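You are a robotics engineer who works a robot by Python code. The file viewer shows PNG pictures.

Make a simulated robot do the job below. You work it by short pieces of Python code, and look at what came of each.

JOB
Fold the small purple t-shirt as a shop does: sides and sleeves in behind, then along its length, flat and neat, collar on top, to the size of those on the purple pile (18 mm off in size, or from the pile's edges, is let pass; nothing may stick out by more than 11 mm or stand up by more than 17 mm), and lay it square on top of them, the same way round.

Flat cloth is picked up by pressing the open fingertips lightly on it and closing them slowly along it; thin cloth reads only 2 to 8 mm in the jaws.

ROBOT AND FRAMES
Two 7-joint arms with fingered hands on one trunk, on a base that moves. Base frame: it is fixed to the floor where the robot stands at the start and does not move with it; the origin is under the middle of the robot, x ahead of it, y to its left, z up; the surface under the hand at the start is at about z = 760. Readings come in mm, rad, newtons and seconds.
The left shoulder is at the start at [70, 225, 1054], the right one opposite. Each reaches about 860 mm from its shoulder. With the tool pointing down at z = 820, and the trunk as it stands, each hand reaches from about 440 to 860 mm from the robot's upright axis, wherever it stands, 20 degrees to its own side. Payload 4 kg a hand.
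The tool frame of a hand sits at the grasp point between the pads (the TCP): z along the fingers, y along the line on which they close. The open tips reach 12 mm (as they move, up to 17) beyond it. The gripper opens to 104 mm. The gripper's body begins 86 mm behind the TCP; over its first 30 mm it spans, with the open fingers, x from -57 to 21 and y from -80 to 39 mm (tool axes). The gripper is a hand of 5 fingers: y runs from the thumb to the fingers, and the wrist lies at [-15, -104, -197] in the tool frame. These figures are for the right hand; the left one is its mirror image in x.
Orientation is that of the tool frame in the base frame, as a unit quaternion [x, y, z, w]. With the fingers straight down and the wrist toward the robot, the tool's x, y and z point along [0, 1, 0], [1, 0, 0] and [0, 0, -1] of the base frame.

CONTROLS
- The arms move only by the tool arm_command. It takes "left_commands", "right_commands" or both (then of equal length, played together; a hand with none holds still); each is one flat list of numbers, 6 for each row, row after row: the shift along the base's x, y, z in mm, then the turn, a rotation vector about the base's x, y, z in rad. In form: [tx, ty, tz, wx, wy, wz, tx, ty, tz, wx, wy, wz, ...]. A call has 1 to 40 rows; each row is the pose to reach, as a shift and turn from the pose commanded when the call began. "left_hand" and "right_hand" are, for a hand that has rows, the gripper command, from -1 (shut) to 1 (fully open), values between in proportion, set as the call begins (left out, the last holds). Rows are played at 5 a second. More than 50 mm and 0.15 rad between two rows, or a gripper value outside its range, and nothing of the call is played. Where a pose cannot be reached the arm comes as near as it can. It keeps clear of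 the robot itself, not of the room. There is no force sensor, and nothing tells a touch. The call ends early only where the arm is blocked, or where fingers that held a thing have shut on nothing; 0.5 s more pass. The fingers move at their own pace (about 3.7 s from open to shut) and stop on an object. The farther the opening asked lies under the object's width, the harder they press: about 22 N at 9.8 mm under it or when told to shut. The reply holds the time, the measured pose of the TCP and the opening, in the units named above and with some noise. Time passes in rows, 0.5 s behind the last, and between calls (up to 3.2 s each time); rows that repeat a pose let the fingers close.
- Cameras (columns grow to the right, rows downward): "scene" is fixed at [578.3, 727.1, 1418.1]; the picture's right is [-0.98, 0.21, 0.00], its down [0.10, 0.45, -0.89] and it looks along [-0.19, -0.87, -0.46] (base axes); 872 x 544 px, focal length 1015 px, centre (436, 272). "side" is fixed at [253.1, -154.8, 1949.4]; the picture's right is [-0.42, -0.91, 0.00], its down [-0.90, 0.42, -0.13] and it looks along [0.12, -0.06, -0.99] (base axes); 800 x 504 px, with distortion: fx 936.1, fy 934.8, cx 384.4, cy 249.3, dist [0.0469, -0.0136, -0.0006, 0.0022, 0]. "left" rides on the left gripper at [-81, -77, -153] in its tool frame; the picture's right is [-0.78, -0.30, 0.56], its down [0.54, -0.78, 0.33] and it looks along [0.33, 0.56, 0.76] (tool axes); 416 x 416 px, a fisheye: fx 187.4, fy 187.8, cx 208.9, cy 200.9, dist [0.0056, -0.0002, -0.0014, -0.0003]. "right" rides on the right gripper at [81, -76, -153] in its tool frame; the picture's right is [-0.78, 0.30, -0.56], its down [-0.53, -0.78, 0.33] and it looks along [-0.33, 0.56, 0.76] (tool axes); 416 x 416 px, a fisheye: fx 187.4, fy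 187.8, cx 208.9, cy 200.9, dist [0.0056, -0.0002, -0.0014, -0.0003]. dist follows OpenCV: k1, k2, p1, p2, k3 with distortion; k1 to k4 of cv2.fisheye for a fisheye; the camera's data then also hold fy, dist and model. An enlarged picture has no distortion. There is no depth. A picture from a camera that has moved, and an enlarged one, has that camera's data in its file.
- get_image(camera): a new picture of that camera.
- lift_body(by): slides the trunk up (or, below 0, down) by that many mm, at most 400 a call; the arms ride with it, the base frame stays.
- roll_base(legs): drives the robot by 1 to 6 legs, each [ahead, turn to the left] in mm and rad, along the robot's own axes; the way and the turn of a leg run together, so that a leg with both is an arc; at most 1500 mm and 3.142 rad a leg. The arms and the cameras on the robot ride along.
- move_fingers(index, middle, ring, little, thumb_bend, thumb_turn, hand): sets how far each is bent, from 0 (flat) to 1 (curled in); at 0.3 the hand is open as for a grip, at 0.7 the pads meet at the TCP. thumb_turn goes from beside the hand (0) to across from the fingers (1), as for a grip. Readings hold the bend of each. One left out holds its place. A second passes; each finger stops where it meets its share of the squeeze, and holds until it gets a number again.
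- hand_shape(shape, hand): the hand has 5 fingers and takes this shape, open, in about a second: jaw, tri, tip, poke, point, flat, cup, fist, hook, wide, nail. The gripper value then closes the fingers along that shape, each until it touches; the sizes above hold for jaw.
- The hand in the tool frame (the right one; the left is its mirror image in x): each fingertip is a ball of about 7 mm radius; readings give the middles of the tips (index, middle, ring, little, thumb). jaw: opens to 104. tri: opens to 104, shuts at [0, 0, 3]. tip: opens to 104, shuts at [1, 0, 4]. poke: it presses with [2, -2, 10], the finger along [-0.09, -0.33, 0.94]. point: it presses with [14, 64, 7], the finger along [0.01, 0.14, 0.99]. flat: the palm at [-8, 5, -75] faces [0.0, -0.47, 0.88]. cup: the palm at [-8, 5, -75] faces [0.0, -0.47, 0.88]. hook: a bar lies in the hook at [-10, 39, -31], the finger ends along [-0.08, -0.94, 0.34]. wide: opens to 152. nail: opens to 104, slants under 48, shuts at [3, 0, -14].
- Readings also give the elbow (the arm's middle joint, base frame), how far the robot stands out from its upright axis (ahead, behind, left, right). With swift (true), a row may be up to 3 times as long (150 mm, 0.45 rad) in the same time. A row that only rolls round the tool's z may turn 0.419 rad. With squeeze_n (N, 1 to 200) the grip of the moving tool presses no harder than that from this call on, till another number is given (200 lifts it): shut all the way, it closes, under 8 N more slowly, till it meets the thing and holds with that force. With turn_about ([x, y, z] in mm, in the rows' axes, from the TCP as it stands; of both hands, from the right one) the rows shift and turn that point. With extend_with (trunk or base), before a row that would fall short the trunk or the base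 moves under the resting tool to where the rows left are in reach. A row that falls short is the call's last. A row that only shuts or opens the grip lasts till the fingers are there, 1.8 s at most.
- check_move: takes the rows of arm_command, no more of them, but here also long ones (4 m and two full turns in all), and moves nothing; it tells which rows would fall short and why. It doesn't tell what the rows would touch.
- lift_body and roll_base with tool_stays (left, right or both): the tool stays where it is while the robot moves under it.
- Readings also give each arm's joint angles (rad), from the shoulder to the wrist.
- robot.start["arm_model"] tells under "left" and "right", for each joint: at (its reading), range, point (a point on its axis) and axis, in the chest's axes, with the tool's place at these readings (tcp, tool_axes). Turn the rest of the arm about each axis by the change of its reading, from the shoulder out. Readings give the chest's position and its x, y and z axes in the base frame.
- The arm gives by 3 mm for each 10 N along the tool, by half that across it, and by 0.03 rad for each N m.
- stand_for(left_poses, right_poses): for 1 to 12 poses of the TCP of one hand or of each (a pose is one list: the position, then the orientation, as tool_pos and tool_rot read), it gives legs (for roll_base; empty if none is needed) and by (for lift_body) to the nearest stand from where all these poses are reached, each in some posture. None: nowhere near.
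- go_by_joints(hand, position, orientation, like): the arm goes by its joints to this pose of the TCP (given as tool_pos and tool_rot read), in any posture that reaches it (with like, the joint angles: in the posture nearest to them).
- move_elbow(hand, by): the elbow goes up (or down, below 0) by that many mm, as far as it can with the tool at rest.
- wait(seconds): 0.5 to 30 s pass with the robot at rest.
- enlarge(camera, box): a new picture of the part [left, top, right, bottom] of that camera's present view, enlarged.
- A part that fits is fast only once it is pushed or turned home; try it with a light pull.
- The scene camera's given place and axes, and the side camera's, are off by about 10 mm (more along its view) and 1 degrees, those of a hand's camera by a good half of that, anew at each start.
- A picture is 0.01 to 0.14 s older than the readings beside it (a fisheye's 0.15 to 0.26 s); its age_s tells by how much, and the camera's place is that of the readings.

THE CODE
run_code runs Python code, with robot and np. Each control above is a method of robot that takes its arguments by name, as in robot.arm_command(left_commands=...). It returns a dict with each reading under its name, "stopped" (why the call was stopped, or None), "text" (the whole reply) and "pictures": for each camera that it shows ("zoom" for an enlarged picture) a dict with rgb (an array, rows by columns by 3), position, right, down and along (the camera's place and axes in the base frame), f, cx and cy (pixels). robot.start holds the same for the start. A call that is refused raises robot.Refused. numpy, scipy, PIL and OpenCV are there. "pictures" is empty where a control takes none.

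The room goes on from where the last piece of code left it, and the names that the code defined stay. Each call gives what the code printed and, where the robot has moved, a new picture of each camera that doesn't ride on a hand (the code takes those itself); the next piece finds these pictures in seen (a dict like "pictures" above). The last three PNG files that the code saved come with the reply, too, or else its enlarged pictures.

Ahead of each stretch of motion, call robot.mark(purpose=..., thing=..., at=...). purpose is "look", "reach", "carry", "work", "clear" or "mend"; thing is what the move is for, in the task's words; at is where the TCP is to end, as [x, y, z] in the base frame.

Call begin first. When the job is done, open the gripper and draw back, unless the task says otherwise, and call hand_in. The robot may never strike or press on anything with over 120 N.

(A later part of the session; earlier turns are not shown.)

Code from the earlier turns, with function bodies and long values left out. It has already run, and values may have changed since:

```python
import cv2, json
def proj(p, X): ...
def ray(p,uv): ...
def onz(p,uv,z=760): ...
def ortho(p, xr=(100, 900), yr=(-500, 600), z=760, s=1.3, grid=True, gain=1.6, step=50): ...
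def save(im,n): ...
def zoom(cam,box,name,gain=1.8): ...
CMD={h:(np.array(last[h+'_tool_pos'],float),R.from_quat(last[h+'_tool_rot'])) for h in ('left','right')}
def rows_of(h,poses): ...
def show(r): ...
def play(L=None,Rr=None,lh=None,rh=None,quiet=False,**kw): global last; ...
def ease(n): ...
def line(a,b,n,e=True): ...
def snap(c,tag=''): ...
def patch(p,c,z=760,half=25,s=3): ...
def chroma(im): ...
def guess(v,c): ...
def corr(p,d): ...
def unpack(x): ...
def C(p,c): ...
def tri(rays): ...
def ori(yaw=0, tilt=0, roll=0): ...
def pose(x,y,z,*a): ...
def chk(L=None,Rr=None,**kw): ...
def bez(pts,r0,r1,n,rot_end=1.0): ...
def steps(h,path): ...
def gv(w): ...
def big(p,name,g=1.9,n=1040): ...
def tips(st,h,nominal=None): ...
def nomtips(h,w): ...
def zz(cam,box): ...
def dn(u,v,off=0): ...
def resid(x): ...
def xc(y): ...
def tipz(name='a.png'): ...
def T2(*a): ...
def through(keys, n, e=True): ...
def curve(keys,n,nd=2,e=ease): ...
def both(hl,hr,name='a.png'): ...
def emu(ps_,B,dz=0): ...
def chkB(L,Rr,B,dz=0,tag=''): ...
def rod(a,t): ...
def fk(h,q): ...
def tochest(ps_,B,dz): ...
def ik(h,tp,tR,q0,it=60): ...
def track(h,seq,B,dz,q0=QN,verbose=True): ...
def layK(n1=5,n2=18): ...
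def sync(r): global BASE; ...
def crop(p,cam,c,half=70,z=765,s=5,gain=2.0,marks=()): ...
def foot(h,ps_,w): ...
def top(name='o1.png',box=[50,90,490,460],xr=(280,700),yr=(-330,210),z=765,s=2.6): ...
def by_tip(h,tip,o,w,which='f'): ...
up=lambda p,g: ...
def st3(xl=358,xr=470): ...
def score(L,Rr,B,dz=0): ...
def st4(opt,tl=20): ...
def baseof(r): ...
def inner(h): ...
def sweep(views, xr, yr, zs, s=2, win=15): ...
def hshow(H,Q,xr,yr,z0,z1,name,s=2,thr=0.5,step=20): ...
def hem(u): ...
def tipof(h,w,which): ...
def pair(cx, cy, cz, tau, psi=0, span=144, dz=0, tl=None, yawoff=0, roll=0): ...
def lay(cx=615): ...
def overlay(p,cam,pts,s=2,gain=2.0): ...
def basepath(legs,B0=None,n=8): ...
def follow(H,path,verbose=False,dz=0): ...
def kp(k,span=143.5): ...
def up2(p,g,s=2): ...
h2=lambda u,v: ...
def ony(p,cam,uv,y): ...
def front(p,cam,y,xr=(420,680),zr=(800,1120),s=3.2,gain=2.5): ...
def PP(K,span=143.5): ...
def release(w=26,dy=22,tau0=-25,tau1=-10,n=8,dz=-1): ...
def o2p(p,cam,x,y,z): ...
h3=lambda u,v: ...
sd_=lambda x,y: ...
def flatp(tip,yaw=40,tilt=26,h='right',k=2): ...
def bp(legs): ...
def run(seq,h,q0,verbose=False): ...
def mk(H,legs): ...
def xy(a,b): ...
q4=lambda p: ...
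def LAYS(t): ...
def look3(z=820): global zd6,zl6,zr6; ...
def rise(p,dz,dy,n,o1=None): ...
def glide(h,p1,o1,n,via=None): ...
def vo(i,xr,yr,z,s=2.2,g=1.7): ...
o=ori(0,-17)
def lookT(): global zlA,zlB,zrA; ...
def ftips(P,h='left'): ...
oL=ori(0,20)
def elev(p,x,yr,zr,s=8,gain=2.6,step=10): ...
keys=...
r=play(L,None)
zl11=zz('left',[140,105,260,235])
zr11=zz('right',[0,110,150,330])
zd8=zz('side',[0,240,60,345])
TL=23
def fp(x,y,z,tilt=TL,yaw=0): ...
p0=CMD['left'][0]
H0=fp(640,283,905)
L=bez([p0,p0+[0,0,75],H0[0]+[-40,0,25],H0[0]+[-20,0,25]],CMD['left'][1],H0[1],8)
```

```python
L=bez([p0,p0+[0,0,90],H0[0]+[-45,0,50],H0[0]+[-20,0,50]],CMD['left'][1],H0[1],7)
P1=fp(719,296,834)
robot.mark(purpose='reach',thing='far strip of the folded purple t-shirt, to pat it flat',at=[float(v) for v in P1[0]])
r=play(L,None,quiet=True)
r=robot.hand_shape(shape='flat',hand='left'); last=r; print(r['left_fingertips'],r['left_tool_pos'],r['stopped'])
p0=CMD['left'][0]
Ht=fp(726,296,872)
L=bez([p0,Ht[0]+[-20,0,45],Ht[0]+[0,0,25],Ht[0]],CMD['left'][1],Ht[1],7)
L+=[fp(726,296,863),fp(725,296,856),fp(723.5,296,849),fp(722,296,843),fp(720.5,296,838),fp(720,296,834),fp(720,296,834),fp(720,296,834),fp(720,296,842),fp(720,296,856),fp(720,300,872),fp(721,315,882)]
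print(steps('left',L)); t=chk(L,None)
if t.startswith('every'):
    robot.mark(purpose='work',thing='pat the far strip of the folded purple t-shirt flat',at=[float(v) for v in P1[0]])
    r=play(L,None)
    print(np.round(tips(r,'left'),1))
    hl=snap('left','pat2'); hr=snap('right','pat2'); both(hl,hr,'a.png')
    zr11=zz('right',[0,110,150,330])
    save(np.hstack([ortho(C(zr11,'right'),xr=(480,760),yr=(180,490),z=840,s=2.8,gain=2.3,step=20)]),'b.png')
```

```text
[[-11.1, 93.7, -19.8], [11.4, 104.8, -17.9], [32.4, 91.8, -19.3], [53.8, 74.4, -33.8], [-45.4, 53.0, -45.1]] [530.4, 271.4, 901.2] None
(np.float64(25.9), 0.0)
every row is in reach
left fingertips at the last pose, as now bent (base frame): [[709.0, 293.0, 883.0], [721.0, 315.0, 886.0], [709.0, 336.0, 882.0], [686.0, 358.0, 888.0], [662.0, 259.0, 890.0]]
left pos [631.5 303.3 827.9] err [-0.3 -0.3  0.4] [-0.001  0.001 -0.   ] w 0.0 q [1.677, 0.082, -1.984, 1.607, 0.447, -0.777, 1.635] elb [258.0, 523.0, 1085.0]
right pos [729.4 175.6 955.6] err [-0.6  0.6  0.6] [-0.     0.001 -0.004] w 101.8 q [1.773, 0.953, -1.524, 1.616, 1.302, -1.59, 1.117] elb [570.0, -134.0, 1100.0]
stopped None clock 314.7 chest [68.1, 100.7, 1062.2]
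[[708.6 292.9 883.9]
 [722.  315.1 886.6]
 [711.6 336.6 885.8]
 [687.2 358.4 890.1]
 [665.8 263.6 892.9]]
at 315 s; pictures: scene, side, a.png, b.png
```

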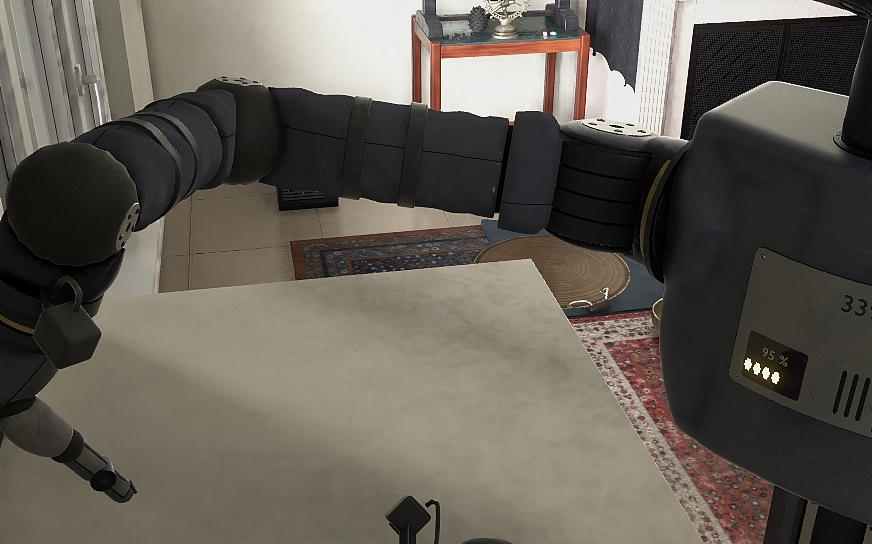

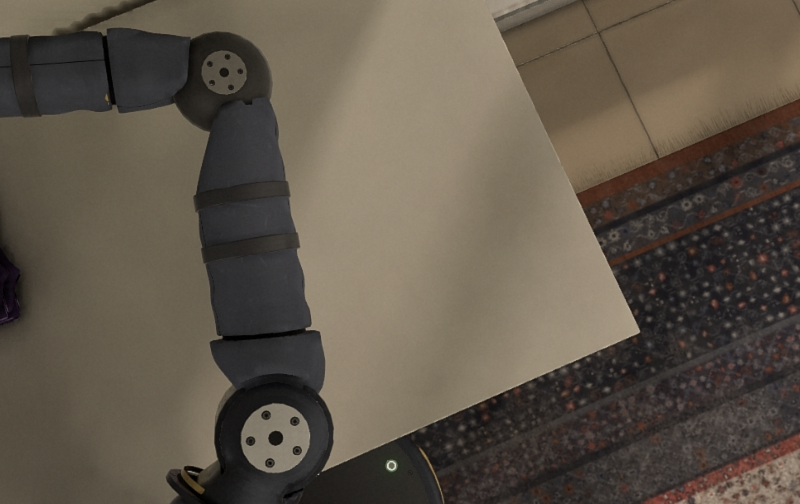

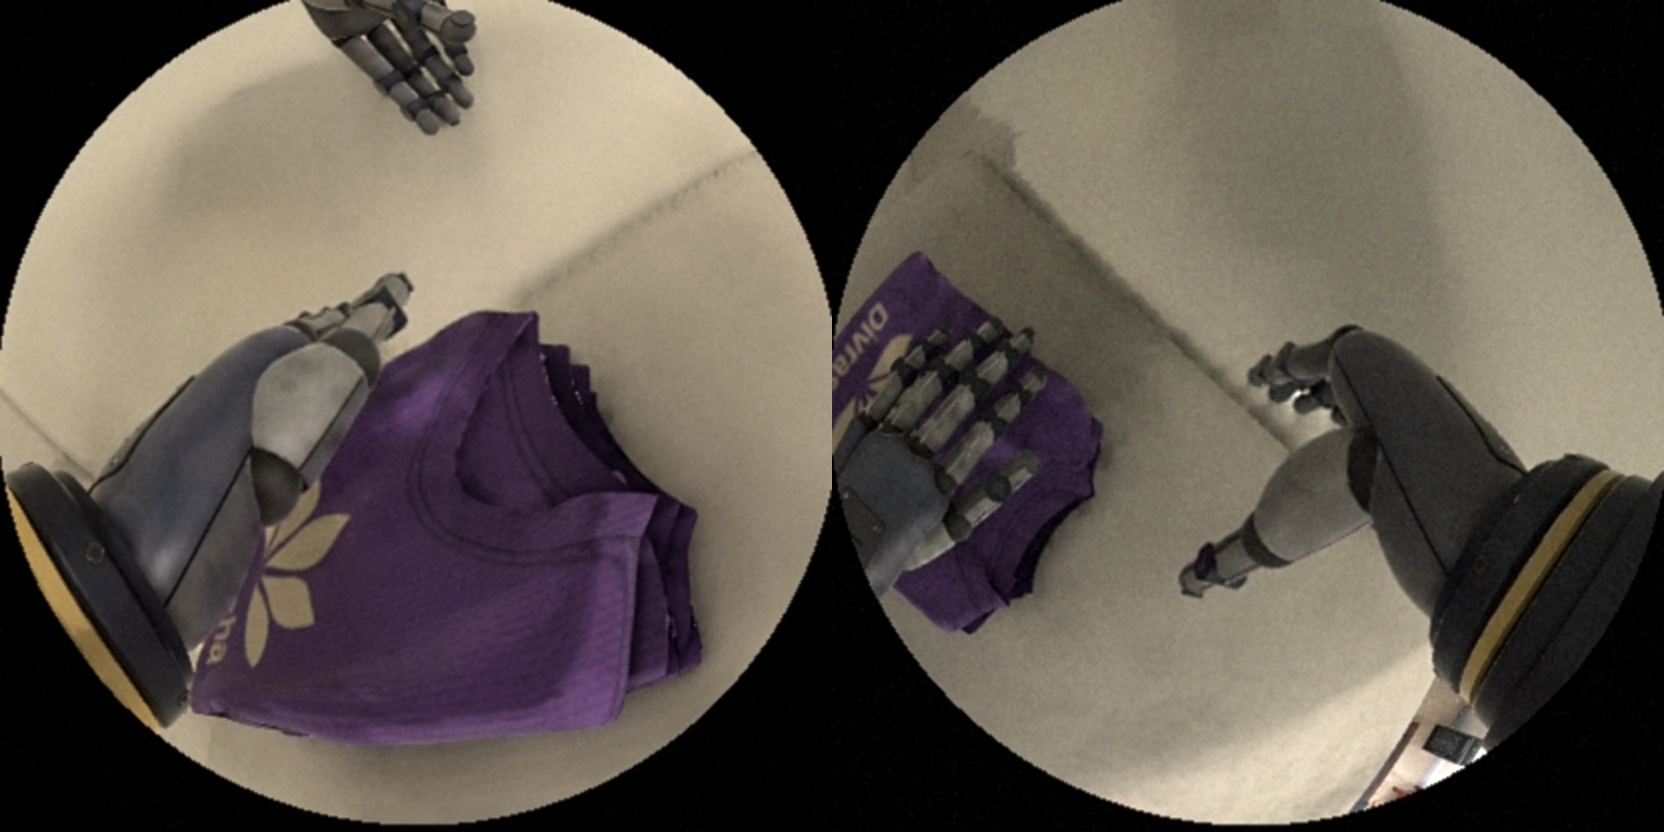

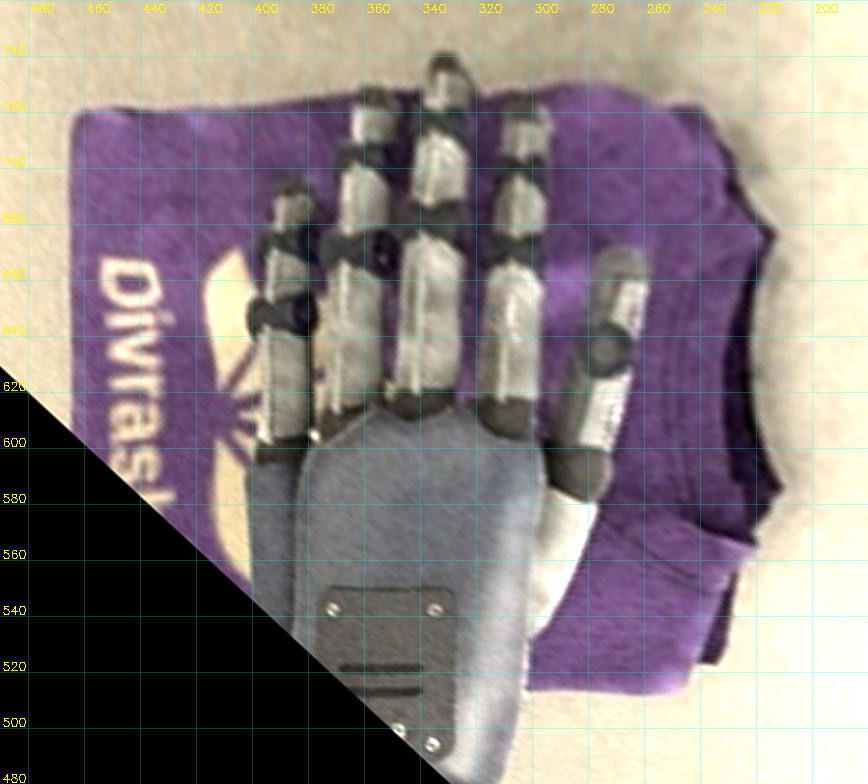

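```python
def pat(x,y,zb=834,ztop=874,dx=4):
    return [fp(x+dx,y,ztop-4),fp(x+dx,y,860),fp(x+dx*0.7,y,851),fp(x+dx*0.4,y,843),fp(x+dx*0.1,y,837),fp(x,y,zb),fp(x,y,zb),fp(x,y,zb),fp(x,y,zb+9),fp(x,y,858),fp(x,y+4,ztop)]
L=[fp(721,336,882),fp(721,352,879)]+pat(717,356)+[fp(718,380,881),fp(719,402,880)]+pat(714,408)
print(len(L),steps('left',L)); t=chk(L,None)
if t.startswith('every'):
    r=play(L,None)
    p0=CMD['left'][0]
    L=bez([p0,p0+[-5,5,70],(560,470,930),(520,485,945)],CMD['left'][1],ori(-10,5),10)
    print(steps('left',L)); t=chk(L,None)
    if t.startswith('every'):
        robot.mark(purpose='clear',thing='folded purple t-shirt on the pile: lift the hand off',at=[520.,485.,945.])
        r=play(L,None)
        zl12=zz('left',[200,80,390,260]); zr12=zz('right',[0,110,150,330])
        save(np.hstack([ortho(C(zl12,'left'),xr=(480,760),yr=(180,490),z=840,s=2.8,gain=2.3,step=20),ortho(C(zr12,'right'),xr=(480,760),yr=(180,490),z=840,s=2.8,gain=2.3,step=20)]),'b.png')
        save(up2(zl12,2.2,2),'a.png')
```

```text
26 (np.float64(22.0), 0.0)
every row is in reach
left fingertips at the last pose, as now bent (base frame): [[701.0, 390.0, 876.0], [714.0, 412.0, 879.0], [704.0, 433.0, 879.0], [679.0, 456.0, 883.0], [658.0, 361.0, 886.0]]
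left pos [624.2 400.6 819.5] err [-0.6  0.  -0. ] [-0.002  0.001  0.002] w 0.0 q [1.684, 0.274, -2.04, 1.592, 0.408, -0.579, 1.585] elb [214.0, 570.0, 1085.0]
right pos [729.4 175.3 955.4] err [-0.6  0.3  0.4] [-0.     0.001 -0.004] w 101.8 q [1.772, 0.953, -1.525, 1.616, 1.302, -1.59, 1.117] elb [570.0, -134.0, 1100.0]
stopped None clock 320.4 chest [68.1, 100.5, 1062.5]
(np.float64(24.7), 0.046)
every row is in reach
left fingertips at the last pose, as now bent (base frame): [[609.0, 458.0, 978.0], [624.0, 478.0, 974.0], [619.0, 500.0, 978.0], [599.0, 527.0, 988.0], [564.0, 437.0, 998.0]]
left pos [519.5 485.  945.8] err [-0.5  0.   0.8] [-0.003 -0.002  0.003] w 0.0 q [2.128, 0.541, -2.131, 1.676, 1.854, -0.578, 0.258] elb [111.0, 598.0, 1202.0]
right pos [729.4 175.4 955.6] err [-0.6  0.4  0.6] [-0.     0.001 -0.004] w 101.8 q [1.773, 0.953, -1.524, 1.616, 1.302, -1.59, 1.117] elb [570.0, -134.0, 1100.0]
stopped None clock 322.9 chest [68.1, 100.5, 1062.3]
at 323 s; pictures: scene, side, b.png, a.png
```

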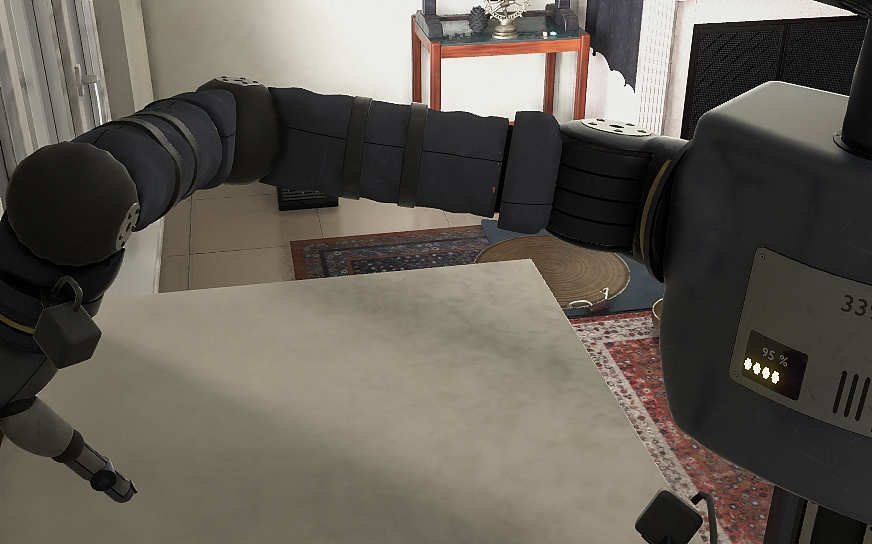

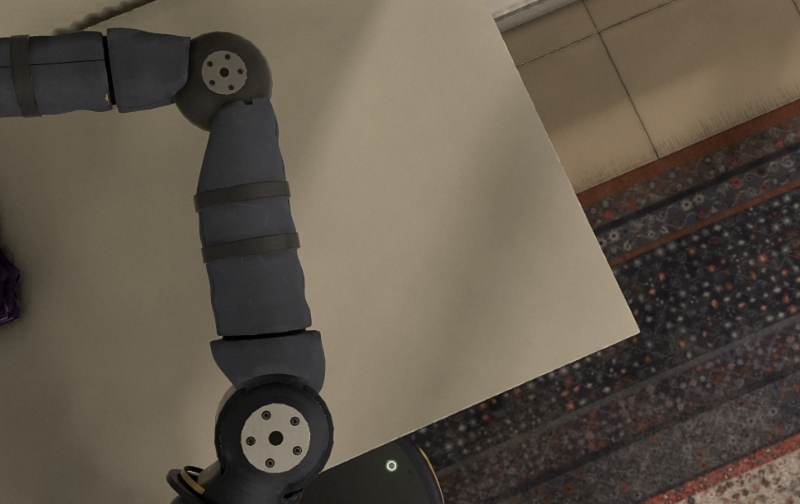

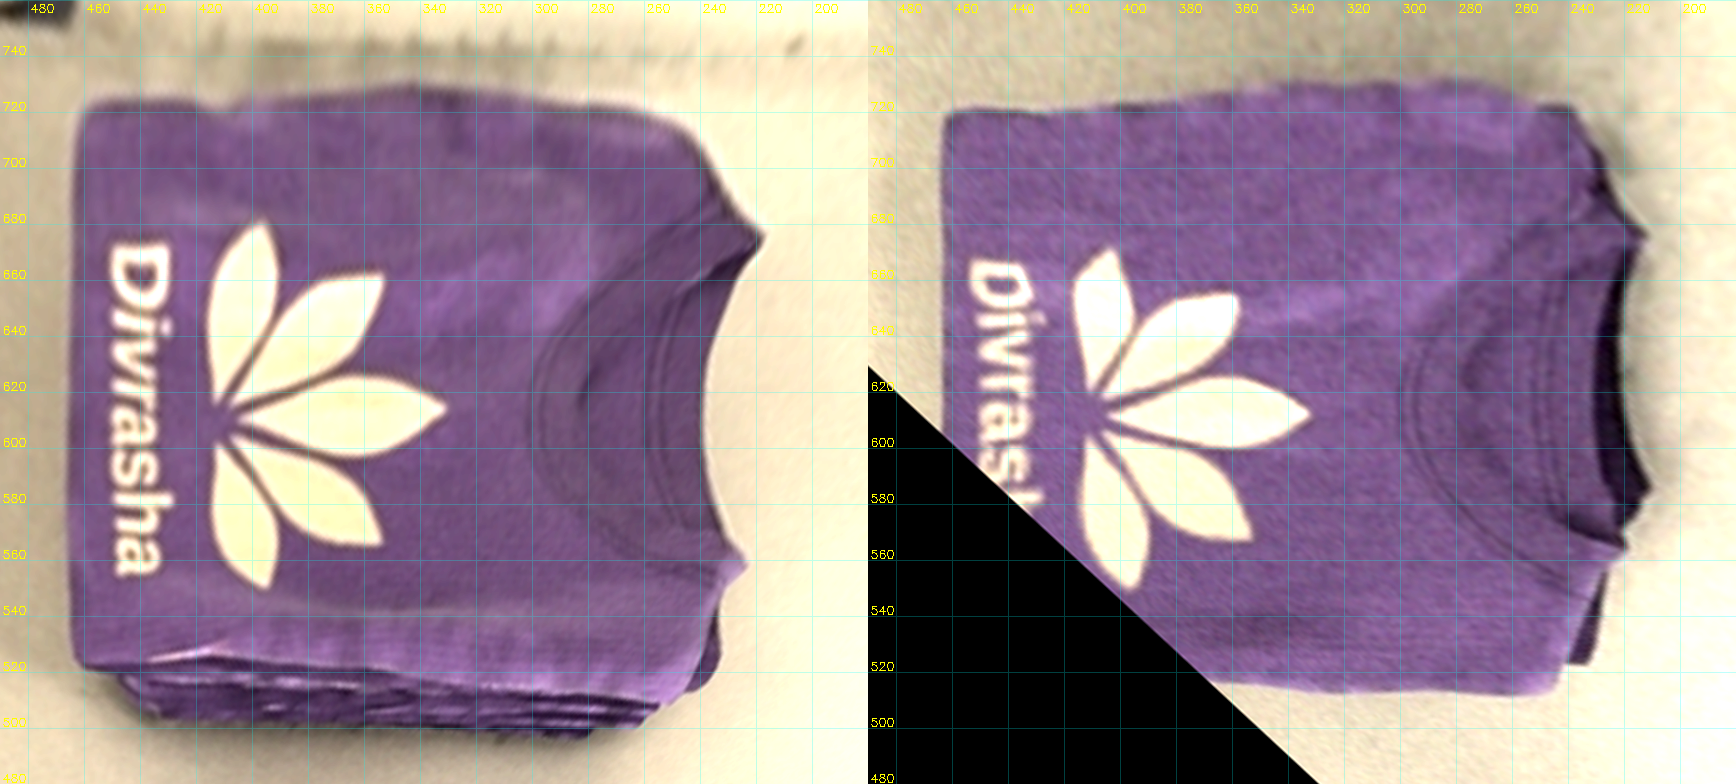

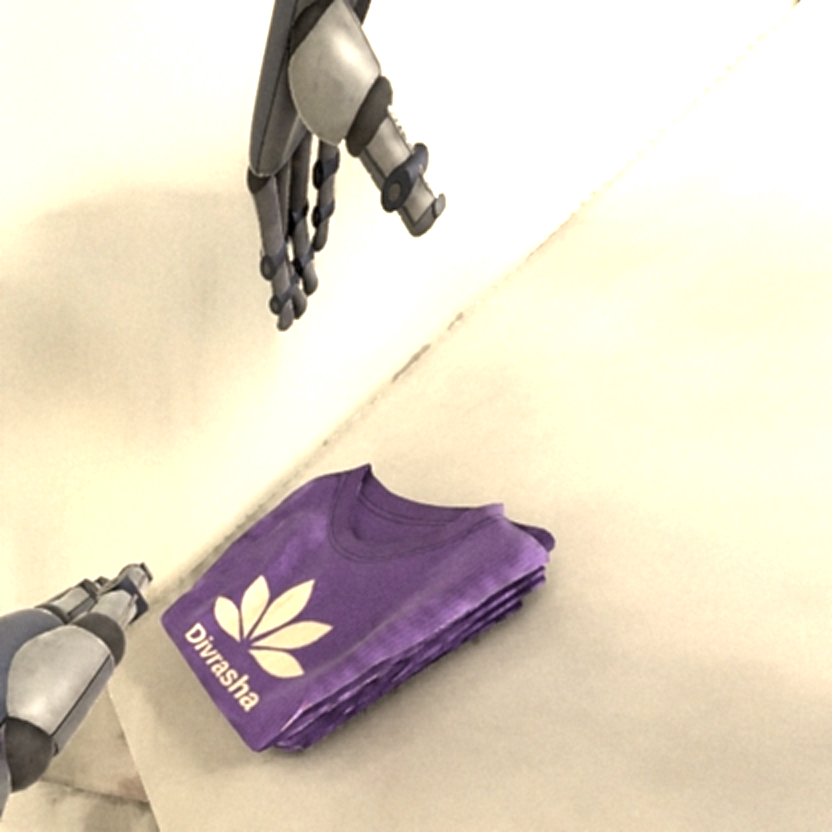

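```python
zl13=zz('left',[215,85,335,215]); zr13=zz('right',[20,120,150,250]); zr14=zz('right',[0,200,130,330]); zl14=zz('left',[265,115,385,245])
xr=(610,750);yr=(210,470)
H,Q=sweep([(zl13,'left'),(zr13,'right')],xr,yr,np.arange(825,868,0.5),s=3,win=12); hshow(H,Q,xr,yr,825,865,'c.png',s=3,thr=0.4,step=10)
xr=(500,640);yr=(210,400)
H2,Q2=sweep([(zl14,'left'),(zr14,'right')],xr,yr,np.arange(820,865,0.5),s=3,win=12); hshow(H2,Q2,xr,yr,825,865,'b.png',s=3,thr=0.4,step=10)
save(np.hstack([cv2.resize(up2(zl13,2.2,1),(830,900)),cv2.resize(up2(zl14,2.2,1),(830,900))]),'a.png')
```

```text
at 323 s; pictures: c.png, b.png, a.png
```

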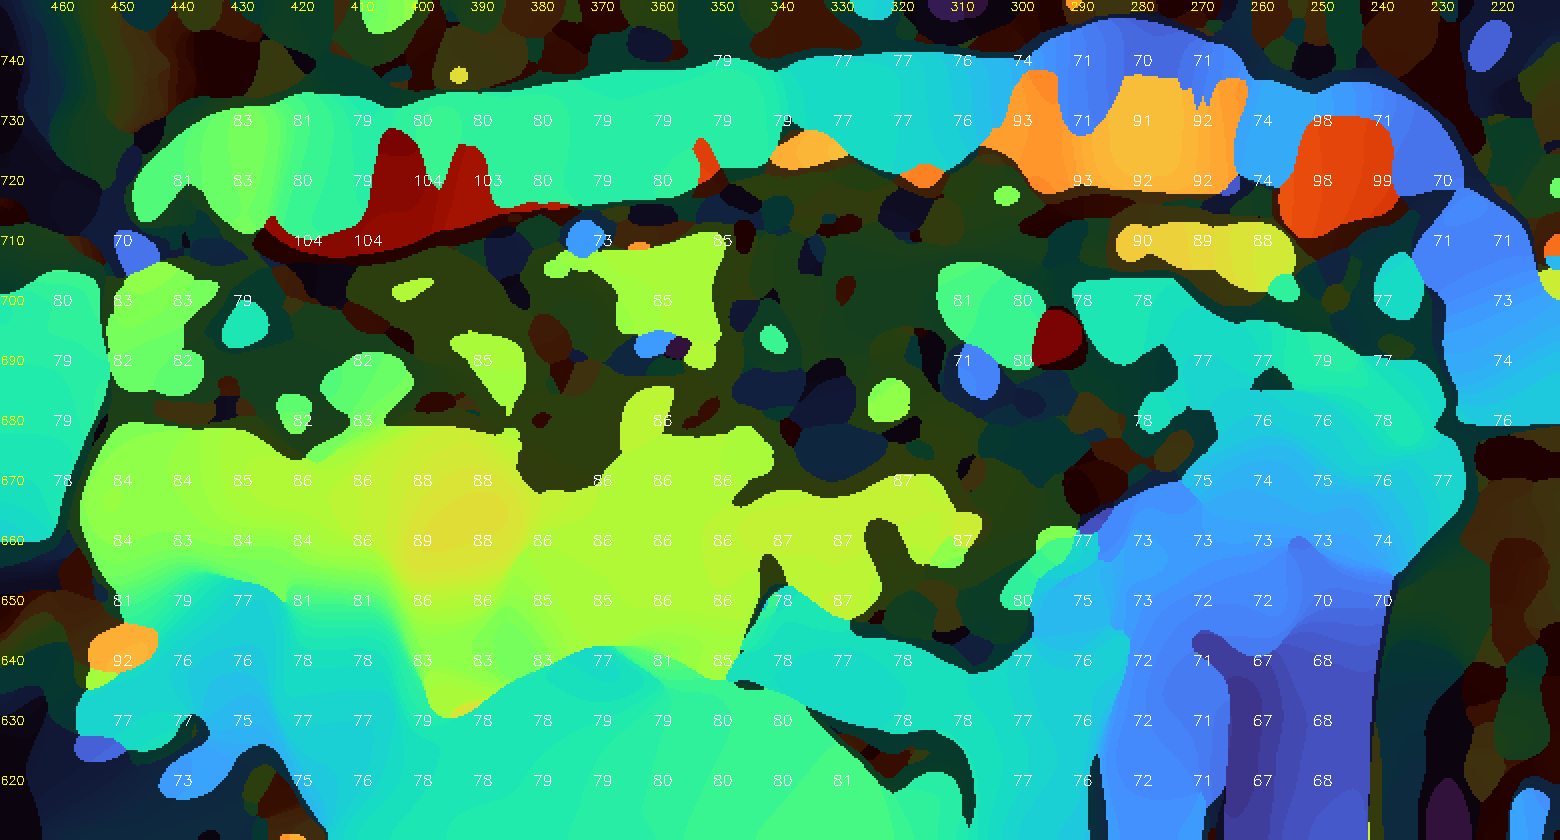

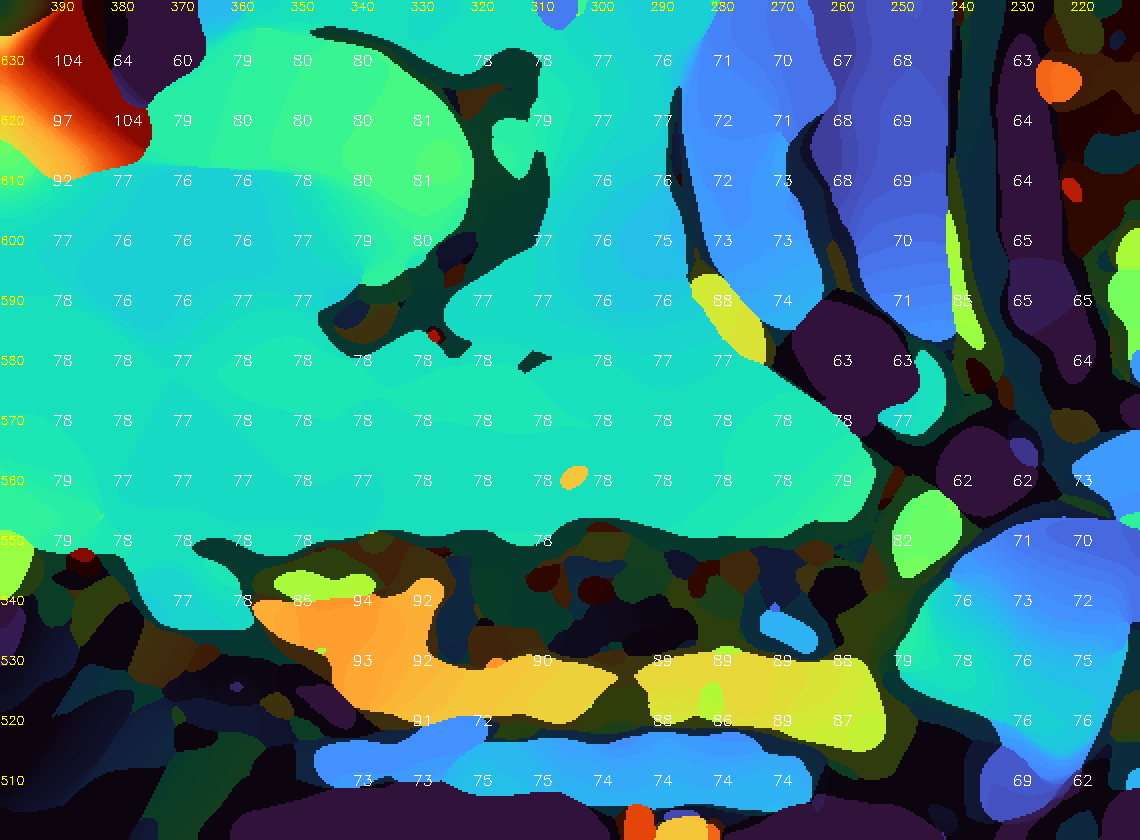

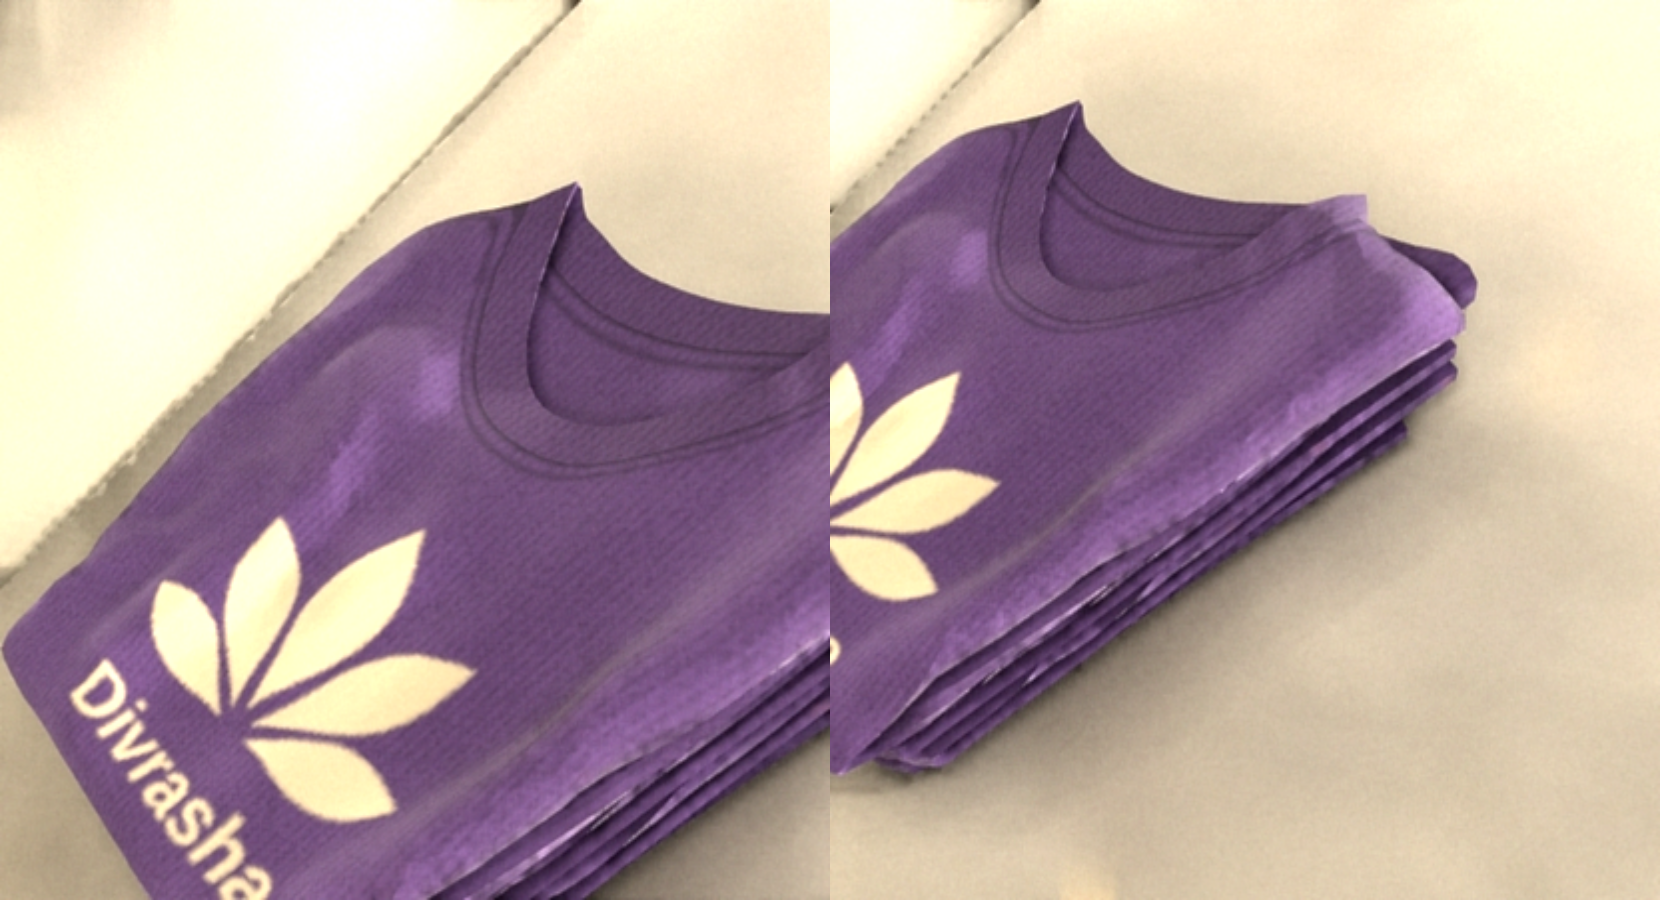

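```python
def lp(x,y,z): return flatp((x,y,z),-7,-15,'left',1)
def rp(x,y,z): return by_tip('right',(x,y,z),o,104,'f')
AL=lp(496,275,827); AR=rp(748,292,826.5)
pl0=CMD['left'][0]; pr0=CMD['right'][0]
L=bez([pl0,(440,400,955),AL[0]+[-12,10,90],AL[0]],CMD['left'][1],AL[1],13,0.7)
Rr=bez([pr0,pr0+[-10,80,-5],AR[0]+[8,0,70],AR[0]],CMD['right'][1],o,13,0.7)
print(np.round([ftips(p)[1] for p in L])); print(np.round([ftips(p)[4] for p in L][-5:]))
print(steps('left',L),steps('right',Rr)); t=chk(L,Rr)
if t.startswith('every'):
    robot.mark(purpose='reach',thing='both sides of the folded purple t-shirt, to square them',at=[float(v) for v in AR[0]])
    r=play(L,Rr)
    print(np.round(tips(r,'left'),1)); print(np.round(tips(r,'right'),1))
    zl11=zz('left',[130,90,290,250]); zrA=zz('right',[80,100,280,300])
    save(np.hstack([up2(zl11,2.6,2),up2(zrA,2.3,2)]),'a.png')
```

```text
[[613. 469. 968.]
 [602. 456. 966.]
 [589. 440. 962.]
 [574. 421. 957.]
 [559. 399. 949.]
 [543. 376. 939.]
 [528. 353. 927.]
 [515. 331. 910.]
 [504. 310. 893.]
 [498. 294. 876.]
 [495. 283. 857.]
 [495. 277. 840.]
 [496. 275. 827.]]
[[456. 257. 936.]
 [450. 241. 918.]
 [447. 230. 900.]
 [447. 224. 883.]
 [448. 222. 869.]]
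(np.float64(29.4), 0.05) (np.float64(18.4), 0.023)
every row is in reach
left fingertips at the last pose, as now bent (base frame): [[488.0, 253.0, 838.0], [499.0, 274.0, 831.0], [495.0, 296.0, 837.0], [479.0, 321.0, 855.0], [453.0, 229.0, 871.0]]
right fingertips at the last pose, as now bent (base frame): [[747.0, 301.0, 828.0], [747.0, 284.0, 827.0], [749.0, 268.0, 831.0], [750.0, 252.0, 849.0], [635.0, 295.0, 863.0]]
left pos [391.5 276.7 839.9] err [-0.   0.4  0.9] [ 0.001  0.002 -0.003] w 0.0 q [2.108, 0.169, -2.073, 2.112, 1.447, -0.813, 1.243] elb [206.0, 522.0, 1218.0]
right pos [692.1 295.3 847.3] err [-0.3  0.8 -0.3] [ 0.    -0.005 -0.   ] w 101.8 q [1.599, 0.623, -1.604, 1.435, 1.246, -1.51, 1.443] elb [585.0, -24.0, 1065.0]
stopped None clock 326.0 chest [68.3, 100.7, 1063.2]
[[488.2 252.1 837.9]
 [499.5 274.9 830.3]
 [496.3 295.9 838.2]
 [480.  321.  854.6]
 [453.9 227.9 871.1]]
[[746.9 301.5 827.3]
 [747.2 284.  826.1]
 [748.8 268.2 830.2]
 [749.6 252.2 848.4]
 [634.5 295.2 862.2]]
at 326 s; pictures: scene, side, a.png
```

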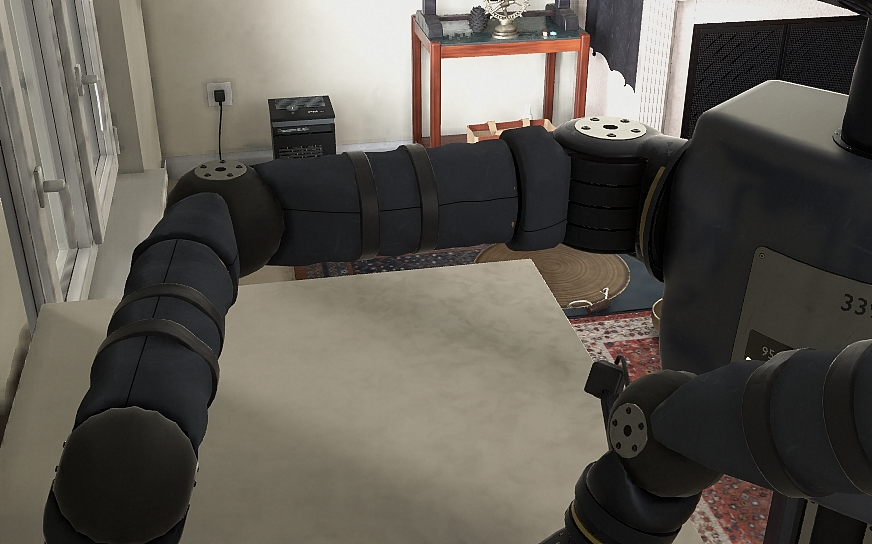

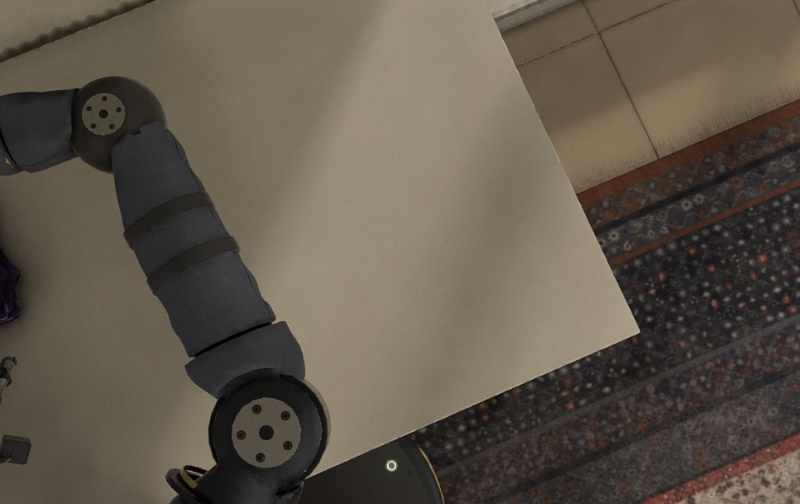

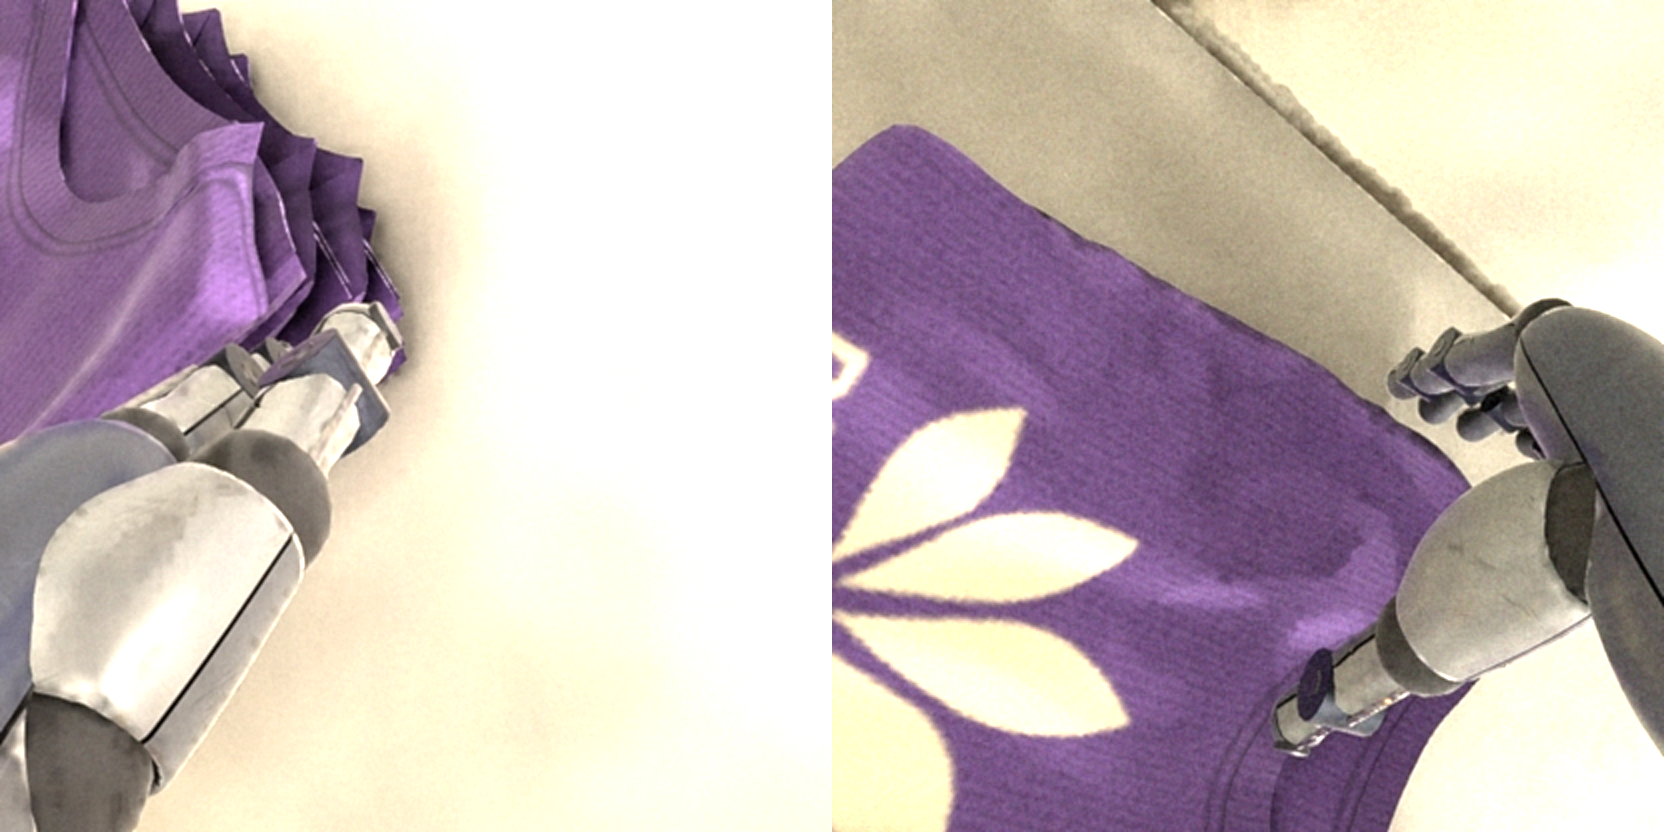

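```python
u=ease(10)
L=[lp(496+(532-496)*v,275,827+1.0*v) for v in u]
Rr=[rp(748+(713-748)*v,292,826.5+6.0*np.clip((v-0.25)/0.6,0,1)) for v in u]
robot.mark(purpose='work',thing='square both sides of the folded purple t-shirt',at=[float(v) for v in Rr[-1][0]])
r=play(L,Rr)
print(np.round(tips(r,'left'),1)); print(np.round(tips(r,'right'),1))
zl11=zz('left',[120,80,300,260]); zrA=zz('right',[30,120,270,360])
save(np.hstack([up2(zl11,2.6,2),up2(zrA,2.3,2)]),'a.png')
hr=snap('right','sq1'); hl=snap('left','sq1')
save(np.hstack([ortho(C(hl,'left'),xr=(480,760),yr=(180,490),z=840,s=2.8,gain=2.0,step=20),ortho(C(hr,'right'),xr=(480,760),yr=(180,490),z=840,s=2.8,gain=1.8,step=20)]),'b.png')
```

```text
left pos [426.9 276.5 841. ] err [-0.6  0.2  1. ] [ 0.001 -0.    -0.003] w 0.0 q [2.021, 0.154, -2.012, 1.977, 1.487, -0.878, 1.122] elb [220.0, 525.0, 1193.0]
right pos [657.6 294.8 854.6] err [0.2 0.3 1. ] [ 0.    -0.005  0.   ] w 101.8 q [1.609, 0.641, -1.593, 1.566, 1.248, -1.562, 1.545] elb [586.0, -30.0, 1068.0]
stopped None clock 328.3 chest [68.1, 100.6, 1062.6]
[[523.6 251.9 839.2]
 [533.5 274.8 832.5]
 [531.7 295.7 839.6]
 [515.4 320.8 856. ]
 [489.2 227.7 872.4]]
[[713.2 300.8 834.5]
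 [714.  283.1 833.6]
 [714.3 267.7 837.5]
 [715.1 251.7 855.7]
 [599.9 295.5 869.9]]
at 328 s; pictures: scene, side, a.png, b.png
```

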